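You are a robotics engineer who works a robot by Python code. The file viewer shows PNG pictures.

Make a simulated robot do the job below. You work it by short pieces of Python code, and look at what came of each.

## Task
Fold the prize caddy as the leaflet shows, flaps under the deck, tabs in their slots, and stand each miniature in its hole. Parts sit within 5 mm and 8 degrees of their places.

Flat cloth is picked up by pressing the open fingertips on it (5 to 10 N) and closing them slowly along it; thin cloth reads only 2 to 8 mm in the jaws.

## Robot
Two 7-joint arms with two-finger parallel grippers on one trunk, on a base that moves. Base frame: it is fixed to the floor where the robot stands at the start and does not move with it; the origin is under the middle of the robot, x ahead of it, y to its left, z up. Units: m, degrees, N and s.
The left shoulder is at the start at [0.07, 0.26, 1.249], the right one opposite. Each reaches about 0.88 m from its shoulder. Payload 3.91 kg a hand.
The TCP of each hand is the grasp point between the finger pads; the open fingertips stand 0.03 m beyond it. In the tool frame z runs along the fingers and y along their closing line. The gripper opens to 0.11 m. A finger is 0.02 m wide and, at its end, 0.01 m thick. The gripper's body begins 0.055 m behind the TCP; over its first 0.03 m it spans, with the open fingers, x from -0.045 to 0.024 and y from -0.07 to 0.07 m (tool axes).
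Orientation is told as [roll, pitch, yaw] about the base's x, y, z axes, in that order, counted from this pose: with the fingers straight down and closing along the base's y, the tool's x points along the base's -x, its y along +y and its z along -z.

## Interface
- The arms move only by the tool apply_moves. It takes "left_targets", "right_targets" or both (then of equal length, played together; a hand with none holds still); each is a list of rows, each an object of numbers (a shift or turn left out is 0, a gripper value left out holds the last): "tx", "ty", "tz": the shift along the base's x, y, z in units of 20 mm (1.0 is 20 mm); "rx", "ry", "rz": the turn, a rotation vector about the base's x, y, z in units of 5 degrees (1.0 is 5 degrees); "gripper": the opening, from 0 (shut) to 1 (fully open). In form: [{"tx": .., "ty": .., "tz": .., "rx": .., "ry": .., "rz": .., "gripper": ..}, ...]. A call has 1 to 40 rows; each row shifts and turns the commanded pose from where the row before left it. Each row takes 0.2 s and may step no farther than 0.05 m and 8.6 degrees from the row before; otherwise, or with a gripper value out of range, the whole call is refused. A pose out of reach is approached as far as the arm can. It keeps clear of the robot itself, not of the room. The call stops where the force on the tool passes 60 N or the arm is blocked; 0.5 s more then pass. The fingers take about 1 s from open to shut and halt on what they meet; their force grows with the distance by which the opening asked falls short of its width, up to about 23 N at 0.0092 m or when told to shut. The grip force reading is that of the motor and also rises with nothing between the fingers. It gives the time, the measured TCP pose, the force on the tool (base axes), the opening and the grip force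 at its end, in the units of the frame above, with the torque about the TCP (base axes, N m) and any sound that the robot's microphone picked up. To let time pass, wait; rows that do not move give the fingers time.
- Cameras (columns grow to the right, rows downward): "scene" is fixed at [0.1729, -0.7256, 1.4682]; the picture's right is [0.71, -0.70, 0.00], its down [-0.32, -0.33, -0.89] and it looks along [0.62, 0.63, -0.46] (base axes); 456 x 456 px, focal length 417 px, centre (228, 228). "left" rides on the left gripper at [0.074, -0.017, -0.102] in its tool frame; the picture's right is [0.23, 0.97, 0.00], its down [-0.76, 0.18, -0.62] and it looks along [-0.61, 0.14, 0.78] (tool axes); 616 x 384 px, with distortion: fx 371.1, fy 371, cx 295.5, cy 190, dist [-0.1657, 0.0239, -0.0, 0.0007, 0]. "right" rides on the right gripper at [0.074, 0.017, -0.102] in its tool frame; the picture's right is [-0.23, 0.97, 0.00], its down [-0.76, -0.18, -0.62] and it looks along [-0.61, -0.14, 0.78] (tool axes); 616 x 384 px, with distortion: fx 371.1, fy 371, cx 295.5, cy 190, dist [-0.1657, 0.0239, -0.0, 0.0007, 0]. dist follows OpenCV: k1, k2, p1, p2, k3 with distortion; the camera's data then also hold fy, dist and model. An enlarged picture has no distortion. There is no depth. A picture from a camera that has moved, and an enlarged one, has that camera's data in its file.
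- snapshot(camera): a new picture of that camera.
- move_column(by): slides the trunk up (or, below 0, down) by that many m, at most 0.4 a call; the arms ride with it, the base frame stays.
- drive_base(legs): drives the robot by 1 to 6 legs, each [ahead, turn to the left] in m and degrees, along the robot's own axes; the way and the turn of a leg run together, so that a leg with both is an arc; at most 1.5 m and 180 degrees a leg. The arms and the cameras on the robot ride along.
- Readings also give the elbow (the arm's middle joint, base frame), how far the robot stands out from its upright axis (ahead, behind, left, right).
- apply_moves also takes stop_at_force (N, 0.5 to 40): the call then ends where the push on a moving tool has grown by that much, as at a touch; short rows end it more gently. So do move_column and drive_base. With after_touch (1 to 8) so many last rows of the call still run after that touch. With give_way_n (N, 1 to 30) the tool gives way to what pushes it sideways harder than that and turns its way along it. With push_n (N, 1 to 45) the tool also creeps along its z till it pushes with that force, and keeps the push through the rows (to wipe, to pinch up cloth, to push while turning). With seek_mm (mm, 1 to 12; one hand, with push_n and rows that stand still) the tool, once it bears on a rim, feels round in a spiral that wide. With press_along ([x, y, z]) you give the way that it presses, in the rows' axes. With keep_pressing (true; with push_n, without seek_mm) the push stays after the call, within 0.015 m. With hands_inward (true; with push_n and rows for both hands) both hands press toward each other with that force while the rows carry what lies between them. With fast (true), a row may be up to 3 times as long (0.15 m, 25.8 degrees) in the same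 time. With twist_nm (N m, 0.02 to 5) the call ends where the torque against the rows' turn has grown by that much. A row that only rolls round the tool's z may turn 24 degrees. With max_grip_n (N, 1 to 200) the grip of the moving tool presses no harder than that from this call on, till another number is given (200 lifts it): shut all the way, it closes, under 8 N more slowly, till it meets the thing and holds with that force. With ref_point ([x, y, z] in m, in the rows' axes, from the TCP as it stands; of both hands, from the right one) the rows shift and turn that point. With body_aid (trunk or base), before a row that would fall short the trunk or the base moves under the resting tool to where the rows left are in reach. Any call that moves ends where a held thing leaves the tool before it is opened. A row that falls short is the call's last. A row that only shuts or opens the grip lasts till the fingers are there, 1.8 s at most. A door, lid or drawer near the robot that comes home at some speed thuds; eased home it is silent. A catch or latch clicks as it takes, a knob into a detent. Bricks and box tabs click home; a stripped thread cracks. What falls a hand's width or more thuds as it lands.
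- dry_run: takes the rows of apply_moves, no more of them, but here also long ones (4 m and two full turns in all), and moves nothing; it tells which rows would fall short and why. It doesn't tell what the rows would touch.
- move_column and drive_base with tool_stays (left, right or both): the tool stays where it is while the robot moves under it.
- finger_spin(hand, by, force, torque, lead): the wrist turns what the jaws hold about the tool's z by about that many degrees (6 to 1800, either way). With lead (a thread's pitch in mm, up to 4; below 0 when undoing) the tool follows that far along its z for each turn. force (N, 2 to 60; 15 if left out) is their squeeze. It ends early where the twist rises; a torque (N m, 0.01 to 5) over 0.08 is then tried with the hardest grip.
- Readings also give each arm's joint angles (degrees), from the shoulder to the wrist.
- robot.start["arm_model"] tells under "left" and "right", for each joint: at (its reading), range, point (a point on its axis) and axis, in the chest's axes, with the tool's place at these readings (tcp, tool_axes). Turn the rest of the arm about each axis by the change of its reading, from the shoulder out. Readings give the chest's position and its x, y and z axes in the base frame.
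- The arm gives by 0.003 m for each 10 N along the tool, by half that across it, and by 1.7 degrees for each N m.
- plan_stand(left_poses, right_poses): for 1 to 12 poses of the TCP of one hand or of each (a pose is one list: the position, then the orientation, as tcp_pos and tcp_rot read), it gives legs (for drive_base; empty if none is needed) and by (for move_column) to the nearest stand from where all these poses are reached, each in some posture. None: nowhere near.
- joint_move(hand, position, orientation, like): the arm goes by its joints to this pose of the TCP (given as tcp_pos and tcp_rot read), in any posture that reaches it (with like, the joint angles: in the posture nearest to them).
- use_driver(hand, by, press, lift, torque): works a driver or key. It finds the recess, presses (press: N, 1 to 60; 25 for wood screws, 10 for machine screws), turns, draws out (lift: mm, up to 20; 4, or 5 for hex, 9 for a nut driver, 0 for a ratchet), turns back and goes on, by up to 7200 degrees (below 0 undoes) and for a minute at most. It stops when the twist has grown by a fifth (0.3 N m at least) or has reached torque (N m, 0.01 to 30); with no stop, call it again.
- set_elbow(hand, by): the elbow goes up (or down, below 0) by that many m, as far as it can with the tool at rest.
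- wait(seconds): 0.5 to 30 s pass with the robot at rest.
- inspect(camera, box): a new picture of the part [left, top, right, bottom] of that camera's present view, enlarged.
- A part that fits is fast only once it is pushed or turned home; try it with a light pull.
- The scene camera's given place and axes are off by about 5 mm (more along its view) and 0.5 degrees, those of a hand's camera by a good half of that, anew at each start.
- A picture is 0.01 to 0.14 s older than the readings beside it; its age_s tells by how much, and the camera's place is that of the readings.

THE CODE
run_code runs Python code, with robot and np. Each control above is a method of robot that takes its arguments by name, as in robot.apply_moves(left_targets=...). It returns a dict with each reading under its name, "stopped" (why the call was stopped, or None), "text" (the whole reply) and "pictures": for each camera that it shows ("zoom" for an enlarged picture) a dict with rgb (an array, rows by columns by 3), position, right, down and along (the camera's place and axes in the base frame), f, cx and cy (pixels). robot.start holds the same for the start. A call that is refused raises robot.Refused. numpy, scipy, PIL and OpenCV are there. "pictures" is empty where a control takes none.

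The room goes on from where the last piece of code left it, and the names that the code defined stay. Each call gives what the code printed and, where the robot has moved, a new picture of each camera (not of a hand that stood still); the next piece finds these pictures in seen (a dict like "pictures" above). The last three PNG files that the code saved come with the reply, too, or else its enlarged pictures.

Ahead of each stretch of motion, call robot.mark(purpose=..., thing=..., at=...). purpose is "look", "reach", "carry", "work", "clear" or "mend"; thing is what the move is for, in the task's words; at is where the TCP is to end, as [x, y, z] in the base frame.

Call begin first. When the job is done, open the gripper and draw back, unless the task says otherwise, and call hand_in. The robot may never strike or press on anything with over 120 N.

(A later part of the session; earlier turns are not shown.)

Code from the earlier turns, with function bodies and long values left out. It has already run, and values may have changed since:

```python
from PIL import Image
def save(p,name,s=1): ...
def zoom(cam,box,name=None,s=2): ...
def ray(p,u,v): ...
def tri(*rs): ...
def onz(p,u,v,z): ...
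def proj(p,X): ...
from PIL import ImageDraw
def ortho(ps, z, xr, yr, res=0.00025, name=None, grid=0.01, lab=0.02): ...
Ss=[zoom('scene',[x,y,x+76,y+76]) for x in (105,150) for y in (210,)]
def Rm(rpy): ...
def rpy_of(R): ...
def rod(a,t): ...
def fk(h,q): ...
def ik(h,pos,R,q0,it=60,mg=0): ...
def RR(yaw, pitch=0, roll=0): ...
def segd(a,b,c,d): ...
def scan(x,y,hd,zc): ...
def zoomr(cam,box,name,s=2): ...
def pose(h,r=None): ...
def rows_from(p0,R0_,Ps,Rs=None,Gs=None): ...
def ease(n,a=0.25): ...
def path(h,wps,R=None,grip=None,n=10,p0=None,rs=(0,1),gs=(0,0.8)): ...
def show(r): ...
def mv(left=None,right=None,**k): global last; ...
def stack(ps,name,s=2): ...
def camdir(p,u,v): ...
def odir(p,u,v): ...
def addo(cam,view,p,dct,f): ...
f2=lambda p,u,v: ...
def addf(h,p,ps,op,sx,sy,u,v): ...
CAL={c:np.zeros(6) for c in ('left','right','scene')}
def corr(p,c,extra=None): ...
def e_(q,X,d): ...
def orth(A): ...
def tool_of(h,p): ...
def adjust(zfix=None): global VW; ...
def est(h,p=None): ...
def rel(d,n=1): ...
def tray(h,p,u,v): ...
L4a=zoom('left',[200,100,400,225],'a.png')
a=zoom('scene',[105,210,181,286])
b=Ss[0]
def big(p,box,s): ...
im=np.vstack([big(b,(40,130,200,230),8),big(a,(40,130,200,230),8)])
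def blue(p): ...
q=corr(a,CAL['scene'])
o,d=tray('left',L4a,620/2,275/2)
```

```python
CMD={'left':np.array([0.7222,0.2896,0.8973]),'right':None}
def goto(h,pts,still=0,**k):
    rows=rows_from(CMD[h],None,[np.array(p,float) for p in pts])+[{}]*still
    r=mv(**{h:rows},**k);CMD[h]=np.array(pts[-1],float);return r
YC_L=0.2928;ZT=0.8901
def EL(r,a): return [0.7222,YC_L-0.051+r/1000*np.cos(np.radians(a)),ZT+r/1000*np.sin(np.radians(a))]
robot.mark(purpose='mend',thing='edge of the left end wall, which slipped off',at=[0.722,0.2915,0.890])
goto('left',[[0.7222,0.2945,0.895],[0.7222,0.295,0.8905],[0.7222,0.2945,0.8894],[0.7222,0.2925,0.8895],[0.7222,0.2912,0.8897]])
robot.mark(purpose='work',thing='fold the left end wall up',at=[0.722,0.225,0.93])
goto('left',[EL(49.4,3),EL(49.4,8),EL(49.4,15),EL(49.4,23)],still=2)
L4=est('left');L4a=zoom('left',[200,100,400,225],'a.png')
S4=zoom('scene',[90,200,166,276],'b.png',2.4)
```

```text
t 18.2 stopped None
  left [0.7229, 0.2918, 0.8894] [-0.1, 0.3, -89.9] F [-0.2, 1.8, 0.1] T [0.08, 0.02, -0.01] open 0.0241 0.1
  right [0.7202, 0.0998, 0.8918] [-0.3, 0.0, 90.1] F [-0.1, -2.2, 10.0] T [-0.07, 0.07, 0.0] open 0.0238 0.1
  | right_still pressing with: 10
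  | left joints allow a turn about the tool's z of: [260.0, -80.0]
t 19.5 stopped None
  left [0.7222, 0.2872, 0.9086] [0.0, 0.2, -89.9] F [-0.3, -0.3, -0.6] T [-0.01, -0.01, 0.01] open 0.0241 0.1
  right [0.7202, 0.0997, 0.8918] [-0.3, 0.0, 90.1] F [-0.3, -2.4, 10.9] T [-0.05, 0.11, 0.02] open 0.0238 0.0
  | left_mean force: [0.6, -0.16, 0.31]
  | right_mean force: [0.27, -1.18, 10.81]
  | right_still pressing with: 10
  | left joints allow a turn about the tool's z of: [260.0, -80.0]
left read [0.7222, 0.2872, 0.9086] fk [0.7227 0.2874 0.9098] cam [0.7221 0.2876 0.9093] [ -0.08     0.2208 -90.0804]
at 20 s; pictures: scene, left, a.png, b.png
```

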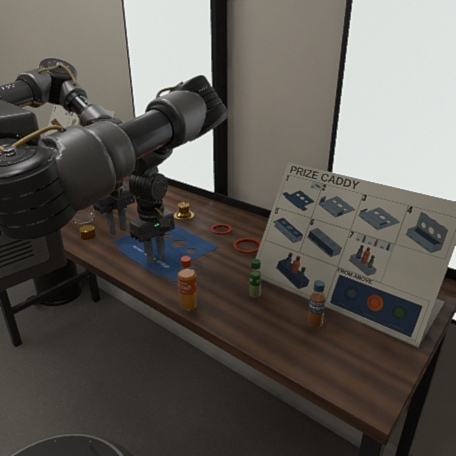

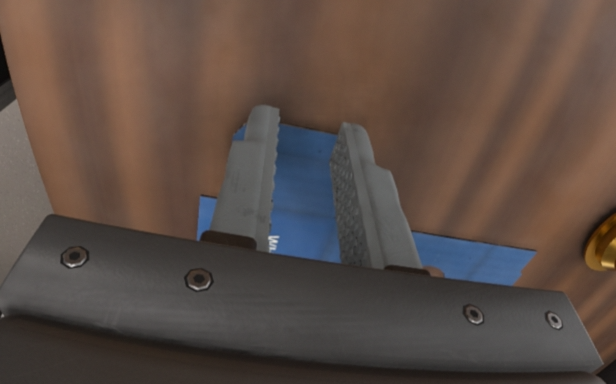

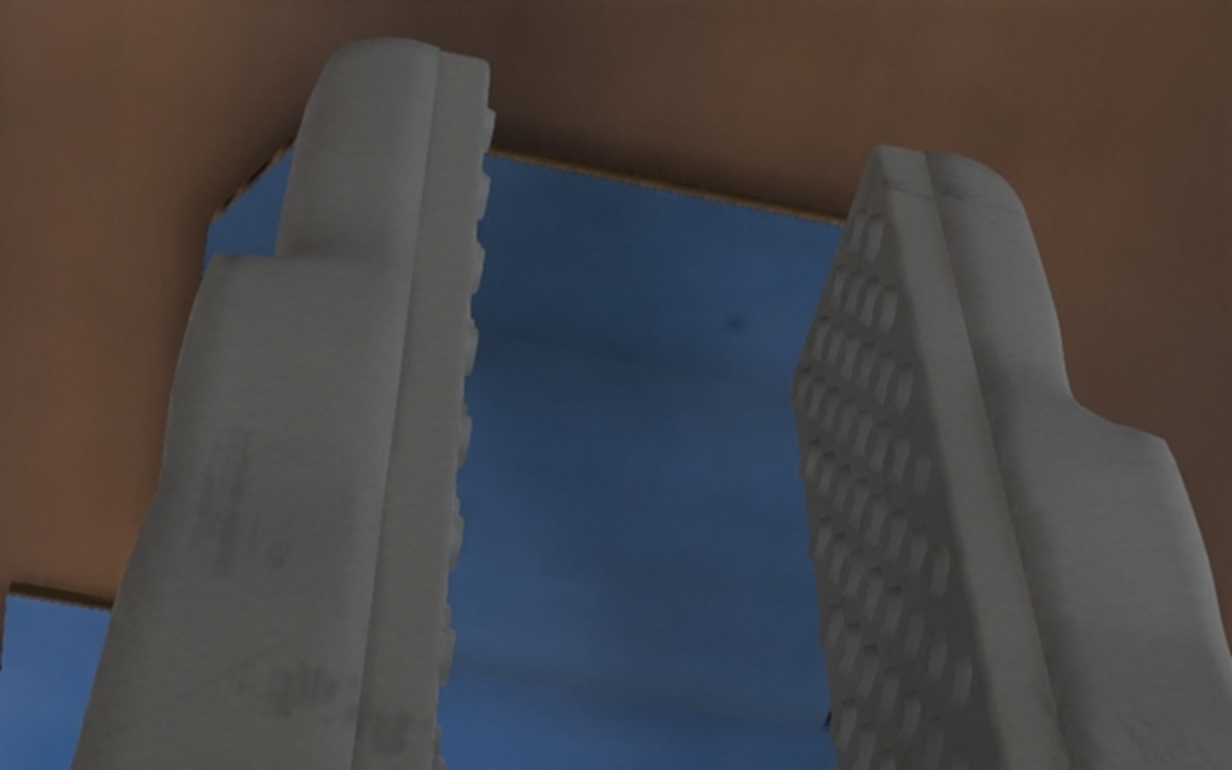

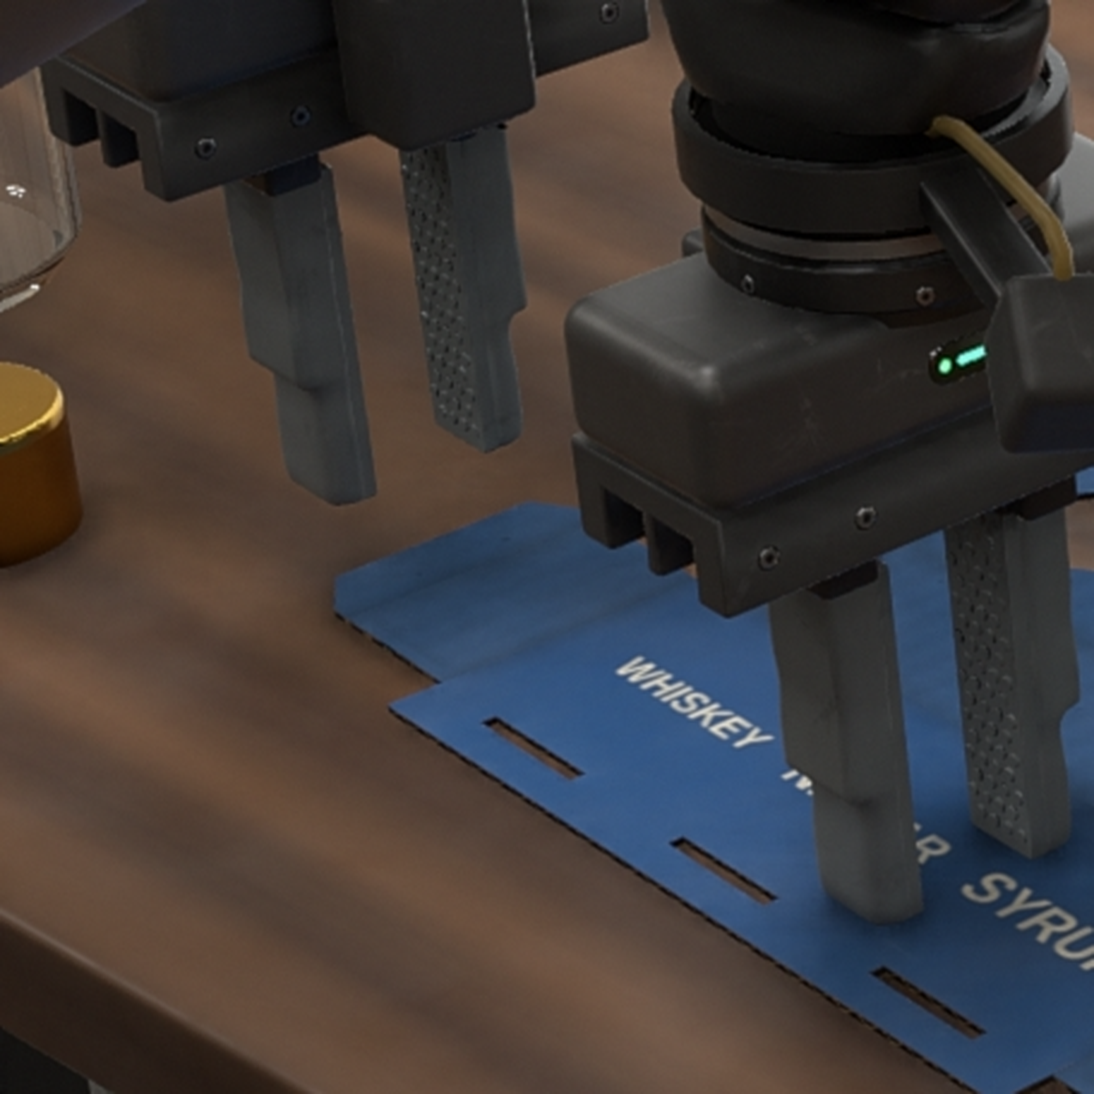

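```python
def avg(cam,box,n=6):
    ps=[zoom(cam,box) for _ in range(n)];q=dict(ps[0]);q['rgb']=np.mean([p['rgb'] for p in ps],0).astype(np.uint8);return q
a2=avg('scene',[105,210,181,286])
im=np.vstack([big(b,(40,130,200,230),8),big(a2,(40,130,200,230),8)]);Image.fromarray(np.clip(im*1.6,0,255).astype(np.uint8)).save('a.png')
def bl(p): 
    x=p['rgb'].astype(float);return (x[...,2]-x[...,0])
def edge(c):
    lo,hi=np.median(c[:3]),np.median(c[-3:]);return np.sum((hi-c)/(hi-lo))
for u,v in ((60,178),(75,172),(90,166),(105,160),(140,152),(148,153),(55,200),(62,204),(70,209),(80,216),(86,220)):
    o=[edge(bl(p)[v-7:v+7,u-1:u+2].mean(1)) for p in (b,a,a2)];print(u,np.round(np.array(o)-o[0],2))
for u,v in ((85,228),(100,251),(140,275)):
    o=[edge(bl(p)[v-7:v+7,u-1:u+2].mean(1)) for p in (b,a,a2)];print('base',u,np.round(np.array(o)-o[0],2))
```

```text
60 [ 0.   -0.64 -1.9 ]
75 [ 0.   -1.16 -1.98]
90 [ 0.   -1.19 -1.93]
105 [ 0.   -1.25 -2.16]
140 [ 0.   -1.09 -1.78]
148 [ 0.   -0.93 -1.68]
55 [ 0.   -0.71 -0.93]
62 [ 0.   -1.09 -1.28]
70 [ 0.   -0.25 -0.77]
80 [ 0.   -0.03 -0.19]
86 [ 0.   -0.29 -0.25]
base 85 [ 0.   -0.05 -0.01]
base 100 [0.   0.19 0.14]
base 140 [ 0.   -0.12  0.08]
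at 20 s; pictures: a.png
```

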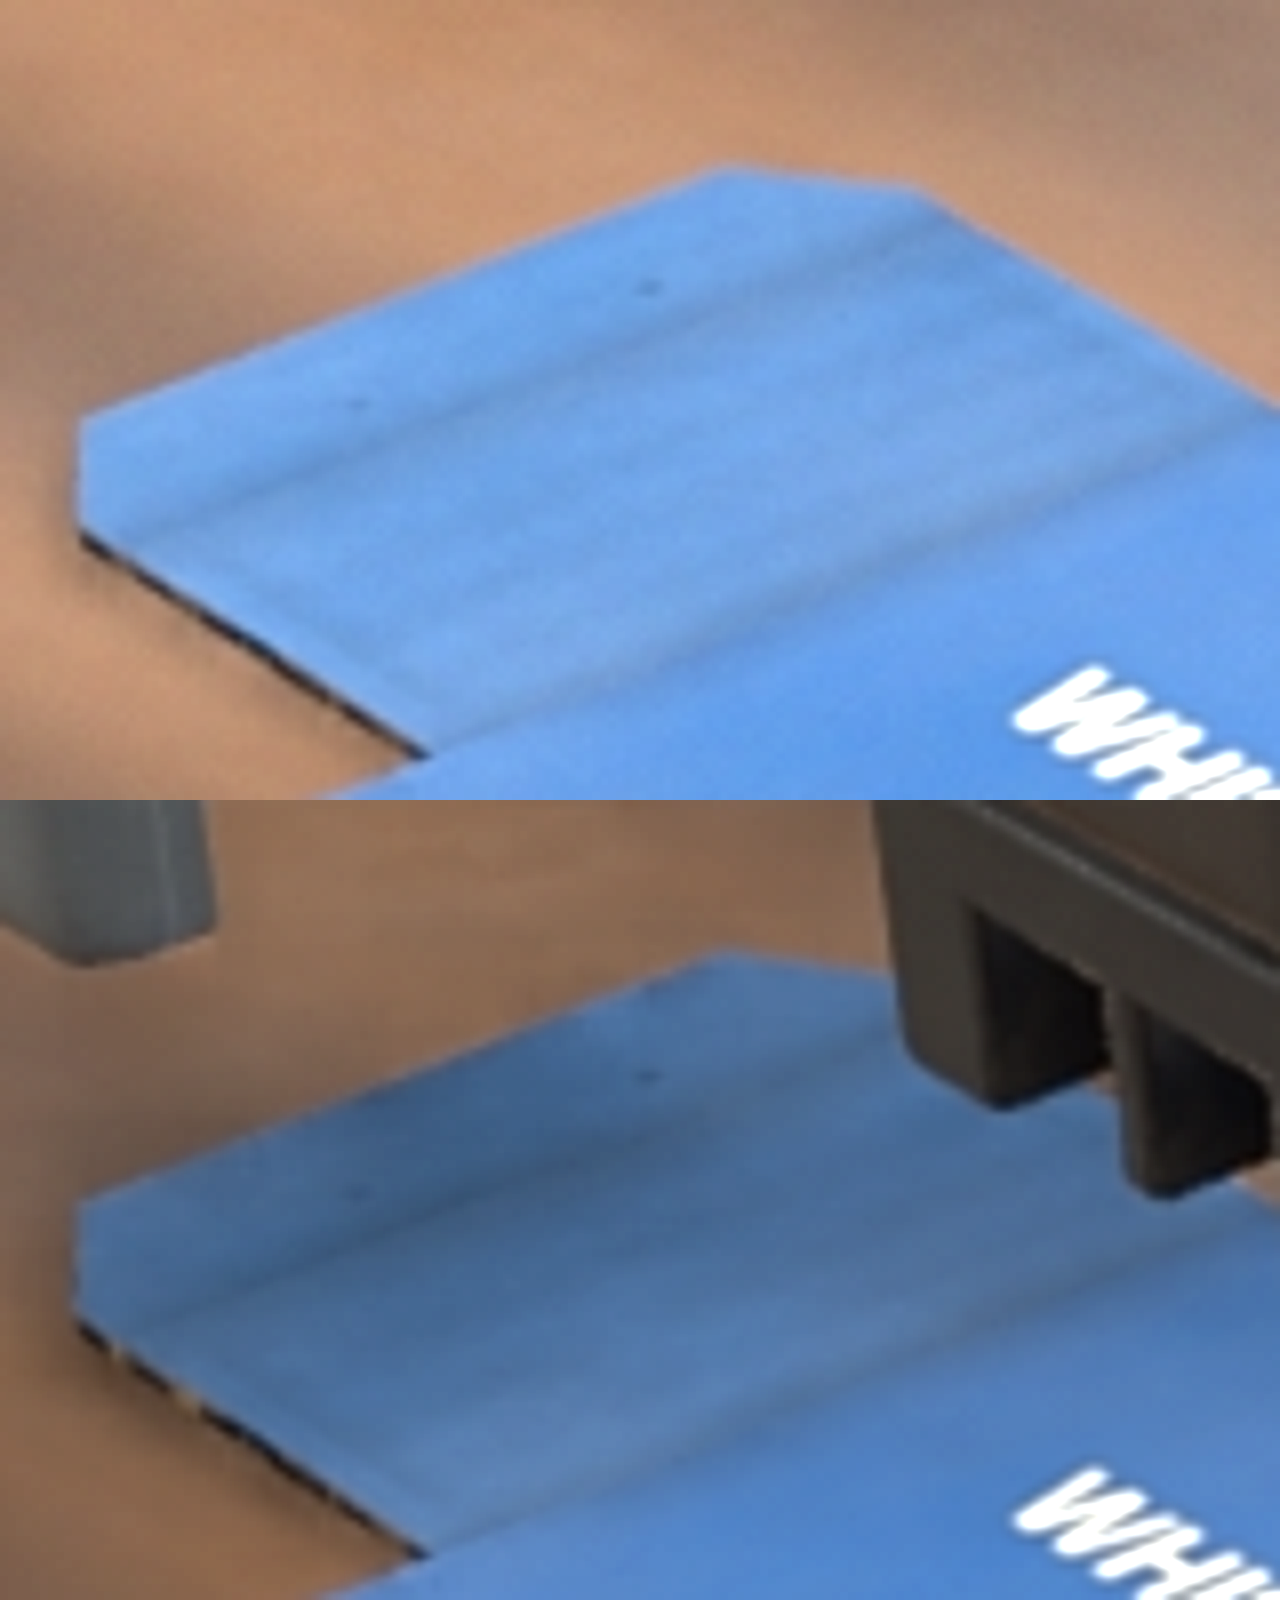

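```python
def edge_row(h='left',box=[240,125,344,190],cols=(0.42,0.58)):
    p=zoom(h,box);x=p['rgb'].astype(float);w=x.shape[1];u=int(w*0.55)
    c=((x[:,u-4:u+5,2]-x[:,u-4:u+5,0])/(x[:,u-4:u+5].sum(2)+1)).mean(1);k=int(np.argmax(c>0.1))
    o,d=tray(h,p,u+0.5,k);X=o+d*(-0.01-o[0])/d[0];Y=o+d*(0.0273-o[2])/d[2]
    print('   edge row',k,'-> height over tip if at face %.2f mm'%(1000*(0.03-X[2])),' x if 2.7 high %.2f'%(1000*Y[0]));return p
robot.mark(purpose='mend',thing='edge of the left end wall, which slipped off',at=[0.722,0.2915,0.890])
goto('left',[[0.7222,0.293,0.902],[0.7222,0.295,0.893],[0.7222,0.2945,0.8893],[0.7222,0.292,0.8894],[0.7222,0.290,0.8896]],still=3)
e1=edge_row()
robot.mark(purpose='work',thing='fold the left end wall up',at=[0.722,0.225,0.93])
goto('left',[[0.7222,0.290,0.892]],still=3)
e2=edge_row();est('left')
stack([e1,e2],'a.png')
S4=zoom('scene',[90,200,166,276],'b.png',2.4)
```

```text
t 21.2 stopped None
  left [0.7215, 0.2913, 0.8896] [0.0, 0.3, -89.9] F [0.4, 2.1, -0.9] T [0.09, -0.02, 0.04] open 0.0241 0.1
  right [0.7202, 0.0998, 0.8918] [-0.3, 0.0, 90.1] F [-0.5, -2.8, 10.4] T [-0.03, 0.07, 0.0] open 0.0238 0.3
  | left_mean force: [0.68, 2.31, -0.26]
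  | right_mean force: [-0.1, -1.66, 10.91]
  | right_still pressing with: 10
  | left joints allow a turn about the tool's z of: [260.0, -80.0]
   edge row 202 -> height over tip if at face 2.41 mm  x if 2.7 high -9.81
t 22.1 stopped None
  left [0.7229, 0.2918, 0.8923] [-0.2, 0.3, -90.0] F [-2.0, 3.6, 0.7] T [0.12, 0.01, 0.03] open 0.0236 0.1
  right [0.7202, 0.0998, 0.8918] [-0.3, 0.0, 90.0] F [0.9, -2.3, 10.6] T [-0.05, 0.09, 0.03] open 0.0238 0.8
  | left_mean force: [-1.2, 3.4, 0.2]
  | right_mean force: [0.21, -2.11, 10.74]
  | right_still pressing with: 10
  | left joints allow a turn about the tool's z of: [260.0, -80.0]
   edge row 203 -> height over tip if at face 2.54 mm  x if 2.7 high -9.90
left read [0.7229, 0.2918, 0.8923] fk [0.7232 0.2905 0.8928] cam [0.723  0.2914 0.8919] [ -0.1397   0.438  -90.0047]
at 22 s; pictures: scene, left, a.png, b.png
```

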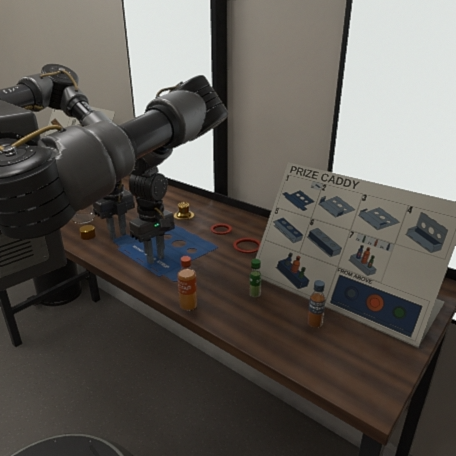

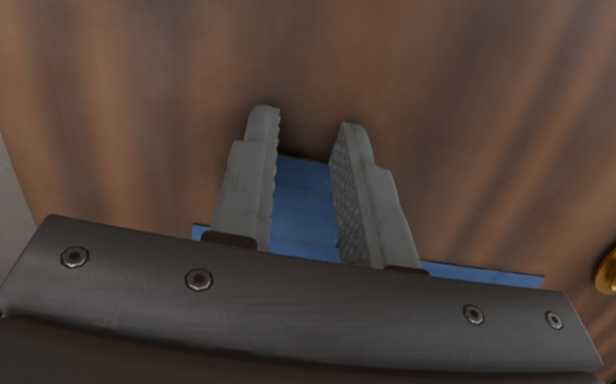

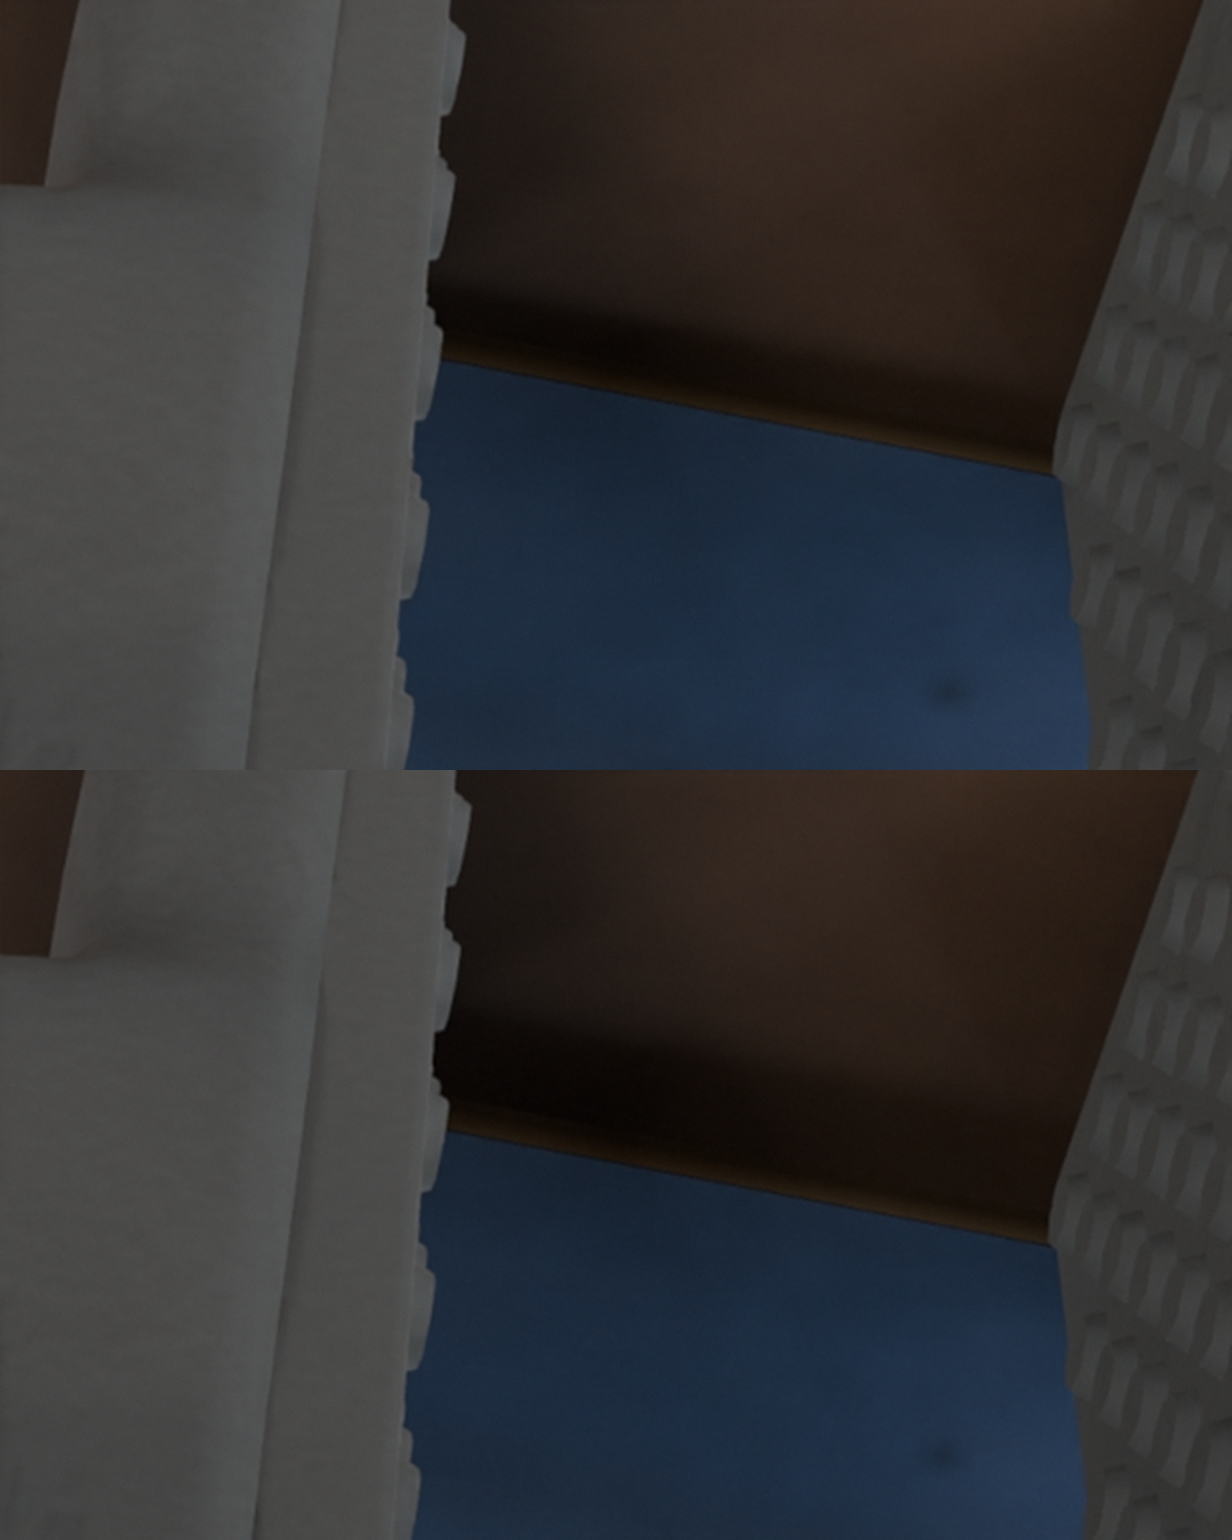

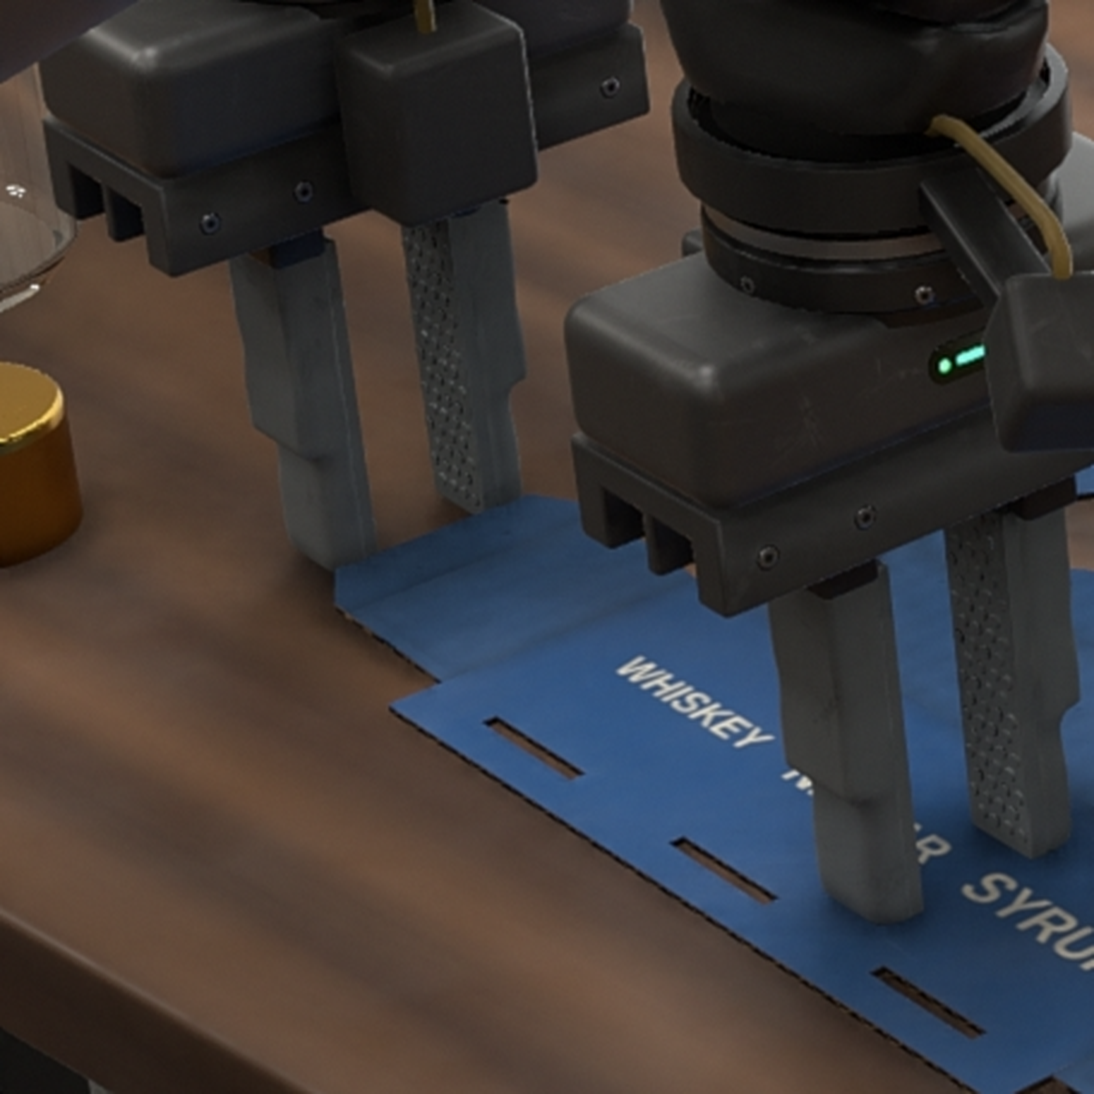

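```python
YC_L=0.2917
goto('left',[EL(49.2,5),EL(49.1,8),EL(49,11)],still=3)
e1=edge_row()
S4=zoom('scene',[90,200,166,276],'b.png',2.4);stack([e1],'a.png')
```

```text
t 23.4 stopped None
  left [0.7222, 0.2904, 0.9002] [-0.2, 0.4, -90.0] F [0.2, 5.2, 0.4] T [0.14, -0.04, 0.0] open 0.0243 0.3
  right [0.7202, 0.0997, 0.8918] [-0.2, 0.2, 90.0] F [0.7, -3.4, 10.0] T [-0.06, 0.08, 0.01] open 0.0238 0.1
  | left_mean force: [0.63, 5.67, 0.69]
  | right_mean force: [-0.24, -2.89, 10.56]
  | right_still pressing with: 10
  | left joints allow a turn about the tool's z of: [260.0, -80.0]
   edge row 211 -> height over tip if at face 3.53 mm  x if 2.7 high -10.55
at 23 s; pictures: scene, left, b.png, a.png
```

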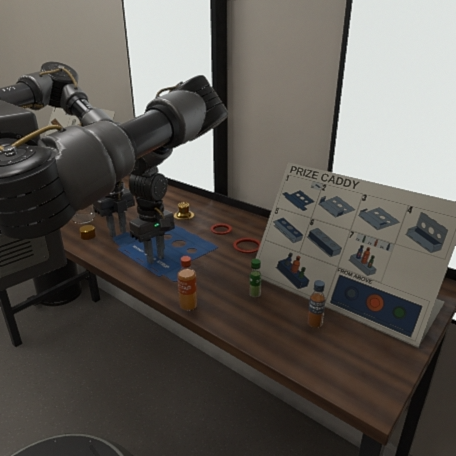

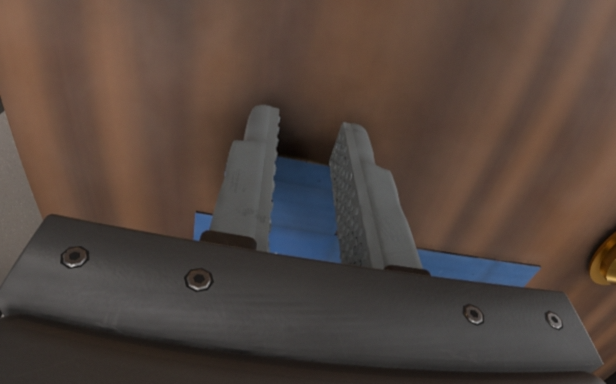

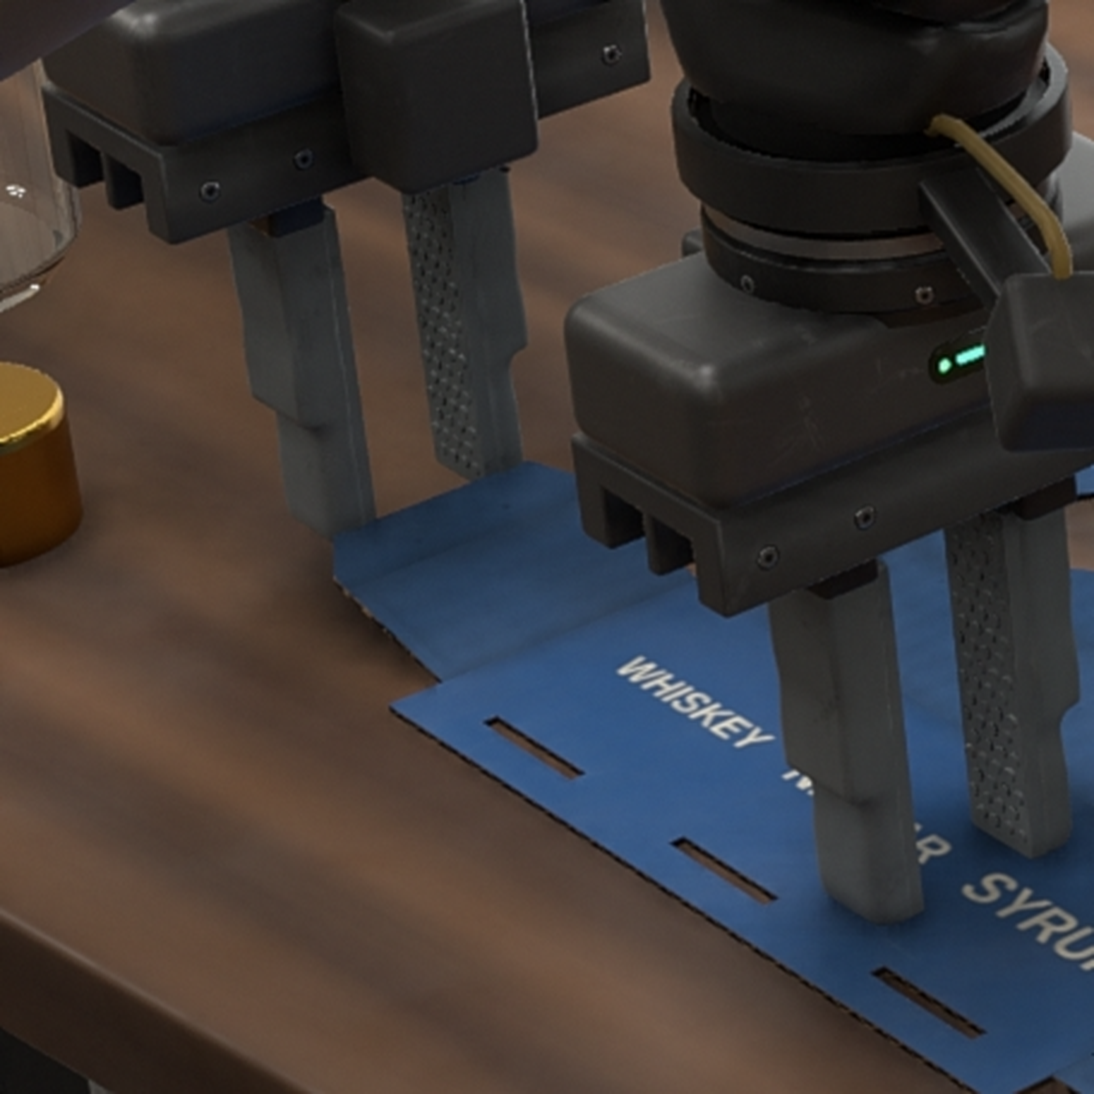

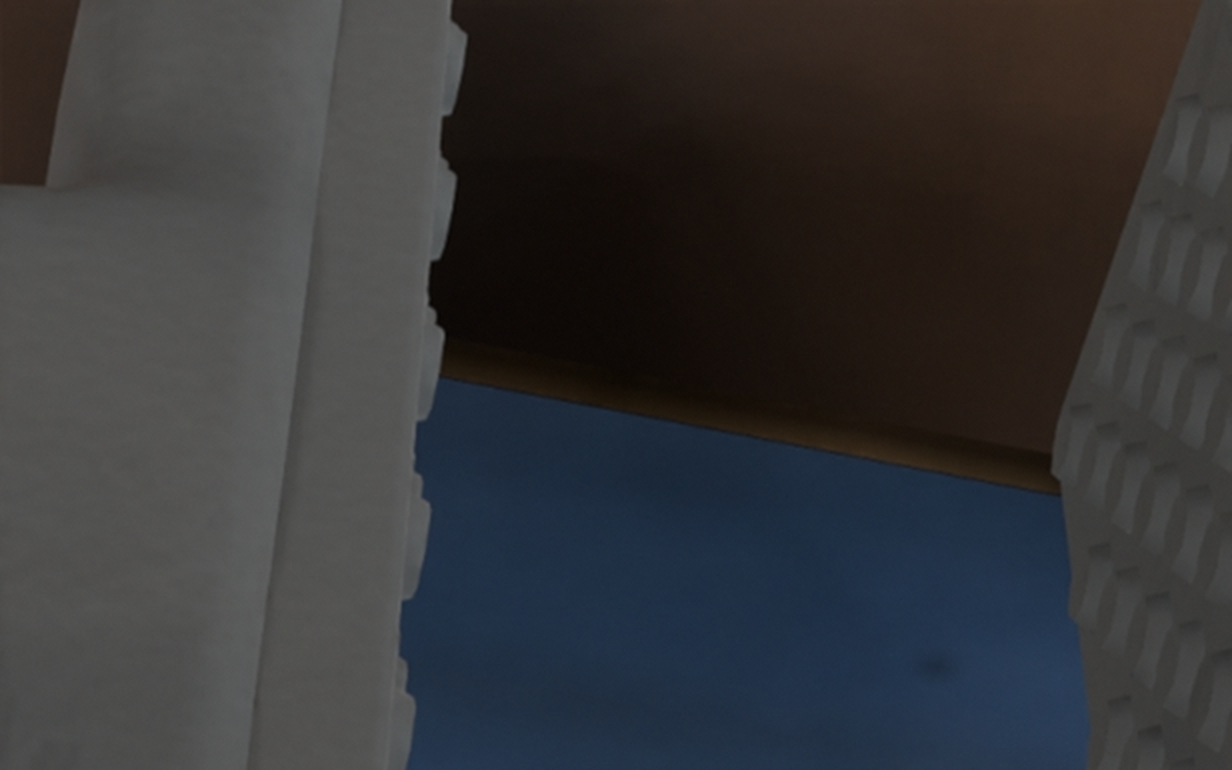

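```python
goto('left',[EL(*x) for x in [(49,16),(48.8,23),(48.6,31),(48.3,40),(47.6,50),(46.5,60),(45,70),(44,80),(43,89),(42.5,97),(42.5,103)]],still=3)
S5=zoom('scene',[90,200,166,276],'a.png',2.4)
goto('left',[EL(*x) for x in [(43,96),(44,87),(45,78),(46,73)]],still=2)
S6=zoom('scene',[90,200,166,276],'b.png',2.4)
L6=zoom('left',[170,90,450,265],'c.png')
```

```text
t 26.3 stopped None
  left [0.7232, 0.2315, 0.931] [0.0, 0.2, -90.0] F [-0.1, 0.9, -0.7] T [0.02, 0.0, -0.02] open 0.0243 0.2
  right [0.7202, 0.0997, 0.8918] [-0.2, 0.1, 90.0] F [0.9, -0.8, 10.1] T [-0.04, 0.07, 0.0] open 0.0238 0.0
  | left_mean force: [-0.33, 0.36, 0.15]
  | right_mean force: [0.13, -1.55, 10.52]
  | right_still pressing with: 10
  | left joints allow a turn about the tool's z of: [170.0, -70.0]
t 27.6 stopped None
  left [0.7221, 0.2534, 0.9349] [0.0, 0.2, -90.0] F [-0.5, 1.1, 0.2] T [0.02, -0.01, 0.02] open 0.0243 0.0
  right [0.7202, 0.0997, 0.8918] [-0.2, 0.1, 90.0] F [-0.6, -0.8, 10.9] T [-0.01, 0.08, 0.0] open 0.0238 0.5
  | left_mean force: [-0.2, 0.06, 0.15]
  | right_mean force: [-0.17, -1.79, 10.67]
  | right_still pressing with: 10
  | left joints allow a turn about the tool's z of: [270.0, -80.0]
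at 28 s; pictures: scene, left, a.png, b.png, c.png
```

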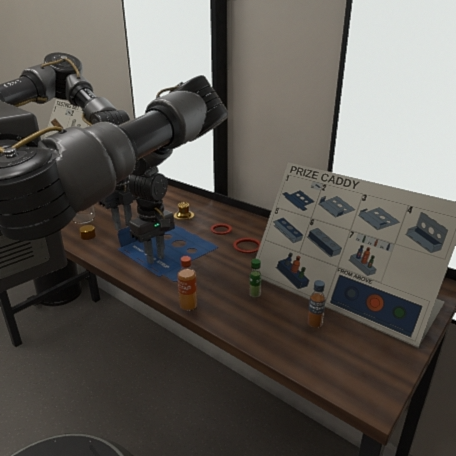

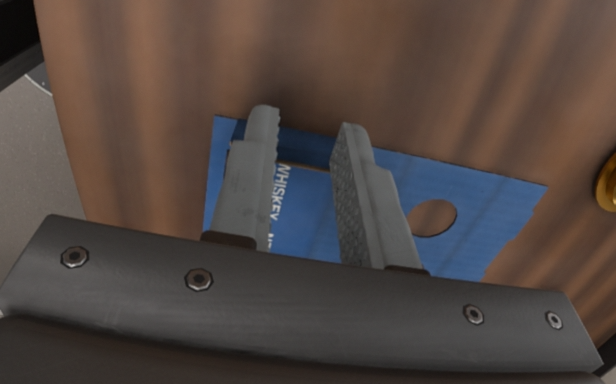

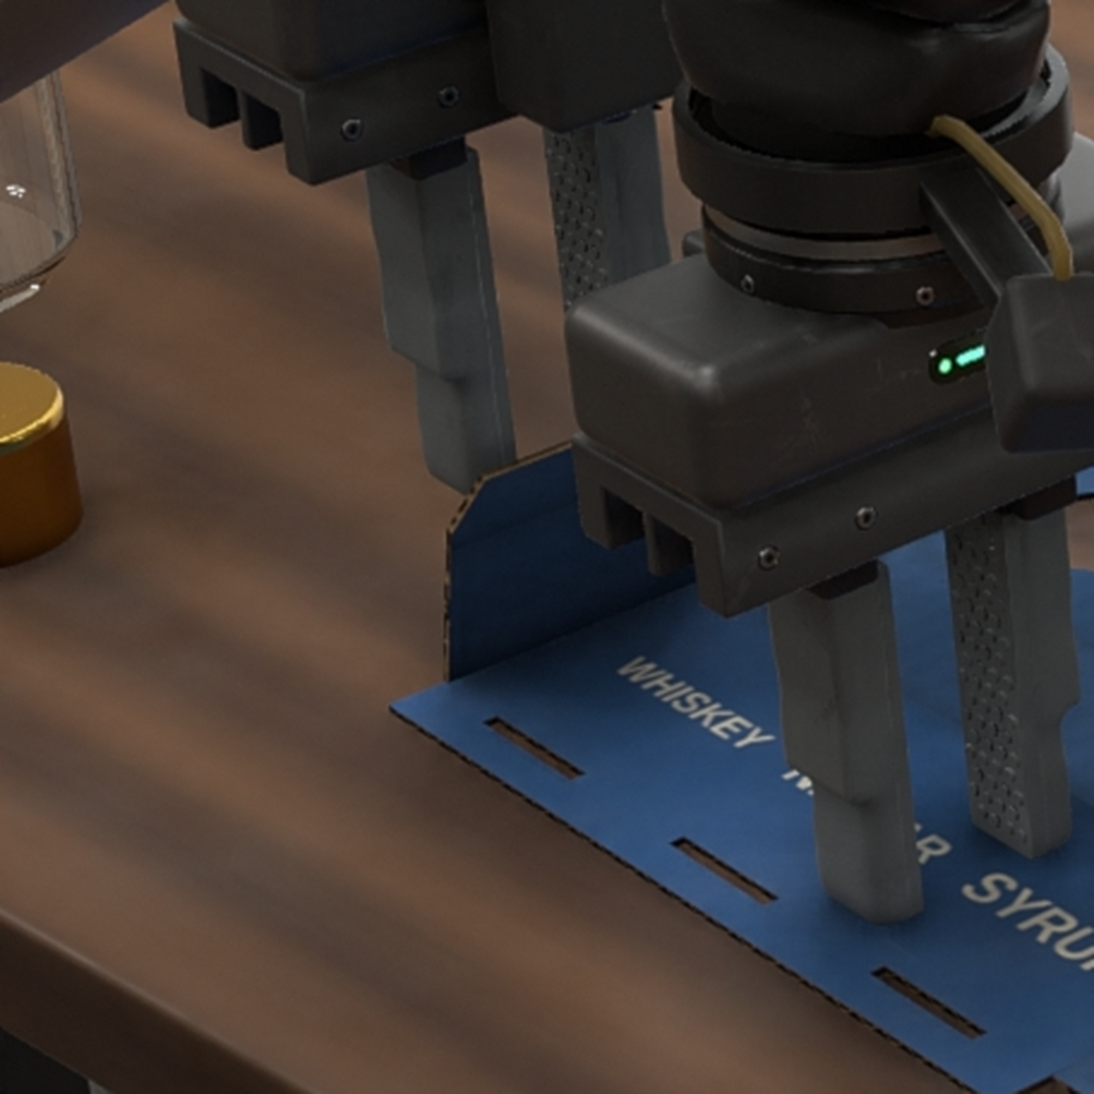

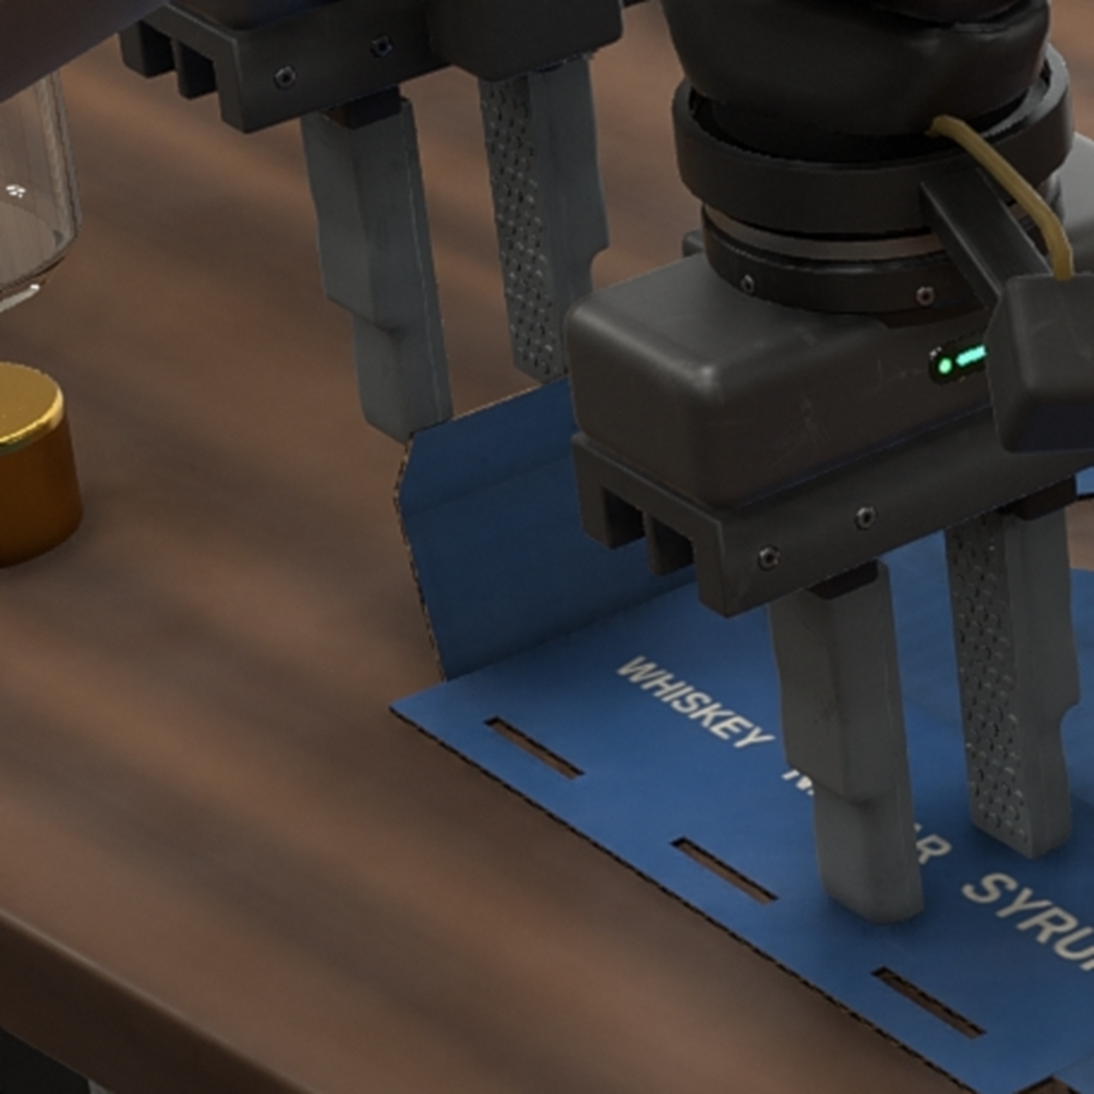

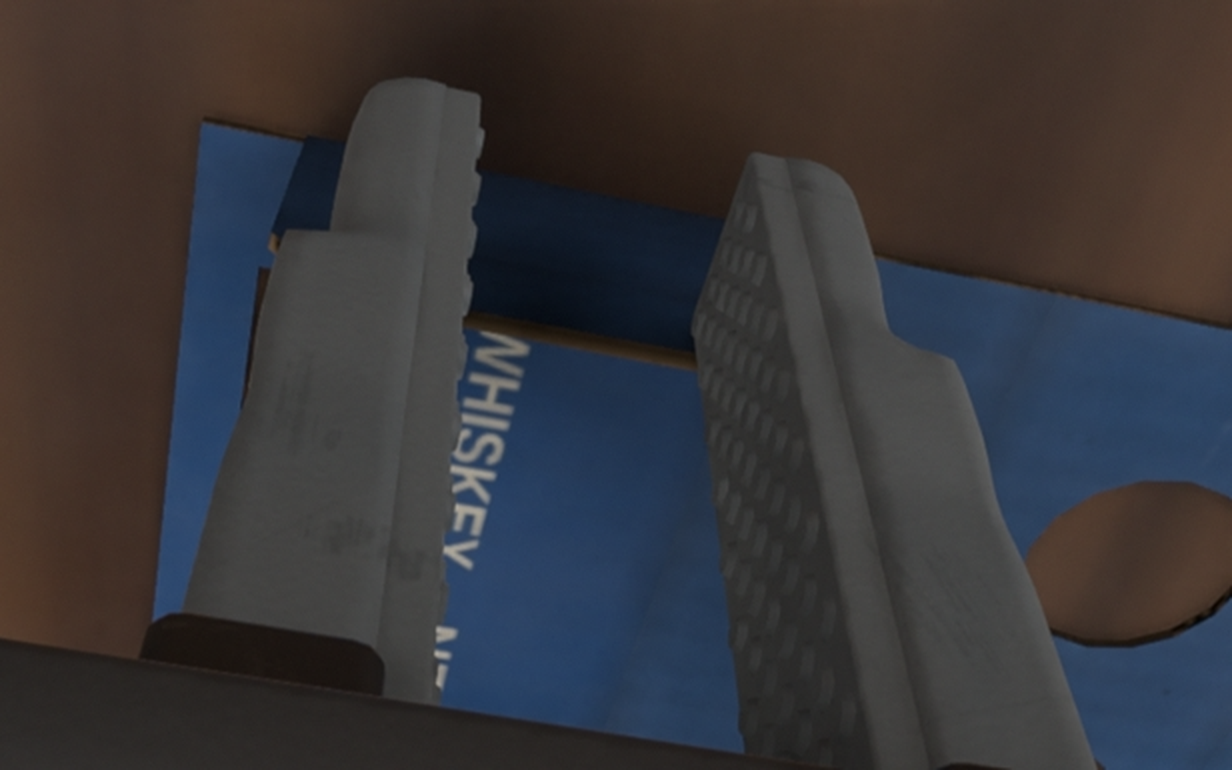

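```python
G=dict(W=99.65,B=74.7,H=38.0,D=63.6,Fw=35.7,Tb=38.9,Hw=36.2,Fl=15.1,e0=12.7,e1=73.3,t=1.6)
ST=dict(x=0.67945,y=0.13035,z=0.8612,yaw=0.2,aL=0,bL=0,aR=0,bR=0,b=0,d=0,f=0)
def model(S,off=1):
    g=G;o=off*g['t']/2;out={}
    def Wd(P):
        P=np.array(P,float)/1000;return P@rod(np.array([0,0,1.]),np.radians(S['yaw'])).T+[S['x'],S['y'],S['z']]
    out['base']=Wd([[0,-g['W'],abs(o)],[0,g['W'],abs(o)],[g['B'],g['W'],abs(o)],[g['B'],-g['W'],abs(o)],[0,-g['W'],abs(o)]])
    for i,yc in enumerate((-64.7,0,64.7)): out['slot%d'%i]=Wd([[9.05,yc-15.9,abs(o)],[9.05,yc+15.9,abs(o)],[12.7,yc+15.9,abs(o)],[12.7,yc-15.9,abs(o)],[9.05,yc-15.9,abs(o)]])
    for s,n in ((1,'L'),(-1,'R')):
        a=np.radians(S['a'+n]);c=a+np.radians(S['b'+n]);X=np.array([1.,0,0])
        d1=np.array([0,s*np.cos(a),np.sin(a)]);n1=np.array([0,-s*np.sin(a),np.cos(a)]);d2=np.array([0,s*np.cos(c),np.sin(c)]);n2=np.array([0,-s*np.sin(c),np.cos(c)])
        h0=np.array([0,s*g['W'],0]);h1=h0+g['Hw']*d1
        out['wall'+n]=Wd([h0+o*n1+X*x+d1*u for x,u in ((g['e0'],0),(g['e0'],g['Hw']),(g['e1'],g['Hw']),(g['e1'],0))])
        out['flap'+n]=Wd([h1+o*n2+X*x+d2*u for x,u in ((g['e0'],0),(g['e0'],4),(19.7,g['Fl']),(66.1,g['Fl']),(g['e1'],4),(g['e1'],0))])
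    h=np.array([g['B'],0,0.]);a=0;Y=np.array([0,1.,0])
    for n,k,L in (('back','b',g['H']),('deck','d',g['D']),('front','f',g['Fw'])):
        a+=np.radians(S[k]);d=np.array([np.cos(a),0,np.sin(a)]);nn=np.array([-np.sin(a),0,np.cos(a)])
        P=[(-g['W'],0),(-g['W'],L)]
        if n=='front':
            for yc in (-64.7,0,64.7): P+=[(yc-14.9,L),(yc-13.2,g['Tb']),(yc+13.2,g['Tb']),(yc+14.9,L)]
        P+=[(g['W'],L),(g['W'],0)]
        out[n]=Wd([h+o*nn+Y*y+d*u for y,u in P])
        if n=='deck':
            for nm,yc,rr_ in (('W',56.7,17.4),('N',-2.3,21.3),('S',-60.1,14.9)):
                out['hole'+nm]=Wd([h+o*nn+Y*(yc+rr_*np.cos(t))+d*(L/2+rr_*np.sin(t)) for t in np.linspace(0,2*np.pi,17)])
        h=h+L*d
    return out
def overlay(p,cam,S=None,name=None,off=1,s=2.4,gain=1.5,keys=None,extra=None):
    S=S or ST;q=corr(p,CAL[cam],extra)
    im=Image.fromarray(np.clip(255*(p['rgb']/255.)**(1/gain),0,255).astype(np.uint8));im=im.resize((int(im.width*s),int(im.height*s)),Image.LANCZOS);d=ImageDraw.Draw(im)
    for k,P in model(S,off).items():
        if keys and not k.startswith(keys): continue
        if ((P-q['position'])@q['along']).min()<0.02: continue
        d.line([tuple(u*s) for u in proj(q,P)],fill=(255,255,0))
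    if name: im.save(name)
    return np.array(im)
def onx(p,cam,u,v,x,ax=0):
    o,d=ray(corr(p,CAL[cam]),u,v);return o+d*(x-o[ax])/d[ax]
for nm,p,pts_ in (('S5',S5,[(450,680,0.6918),(453,535,0.6918),(485,481,0.6987)]),('S6',S6,[(446,679,0.6918),(399,493,0.6918),(414,435,0.6987)])):
    for u,v,x in pts_:
        X=onx(p,'scene',u/2.4,v/2.4,x);d=X[1:]-[0.2302,0.8612];print(nm,X,np.linalg.norm(d),np.degrees(np.arctan2(d[1],d[0])))
overlay(S5,'scene',dict(ST,aL=102,bL=14),'a.png');overlay(S6,'scene',dict(ST,aL=75,bL=8),'b.png');overlay(L6,'left',dict(ST,aL=75,bL=8),'c.png',s=2)
```

```text
S5 [0.6918 0.2274 0.864 ] 0.003962163062049836 135.305323802231
S5 [0.6918 0.2183 0.9005] 0.04110642978436493 106.89757354399686
S5 [0.6987 0.2155 0.911 ] 0.05191324733983157 106.49794734150468
S6 [0.6918 0.2289 0.8636] 0.0026937905875176965 117.87119493857169
S6 [0.6918 0.2374 0.9026] 0.04203462315052011 80.14997126578274
S6 [0.6987 0.241  0.9117] 0.05161932708000352 77.96130130166482
at 28 s; pictures: a.png, b.png, c.png
```

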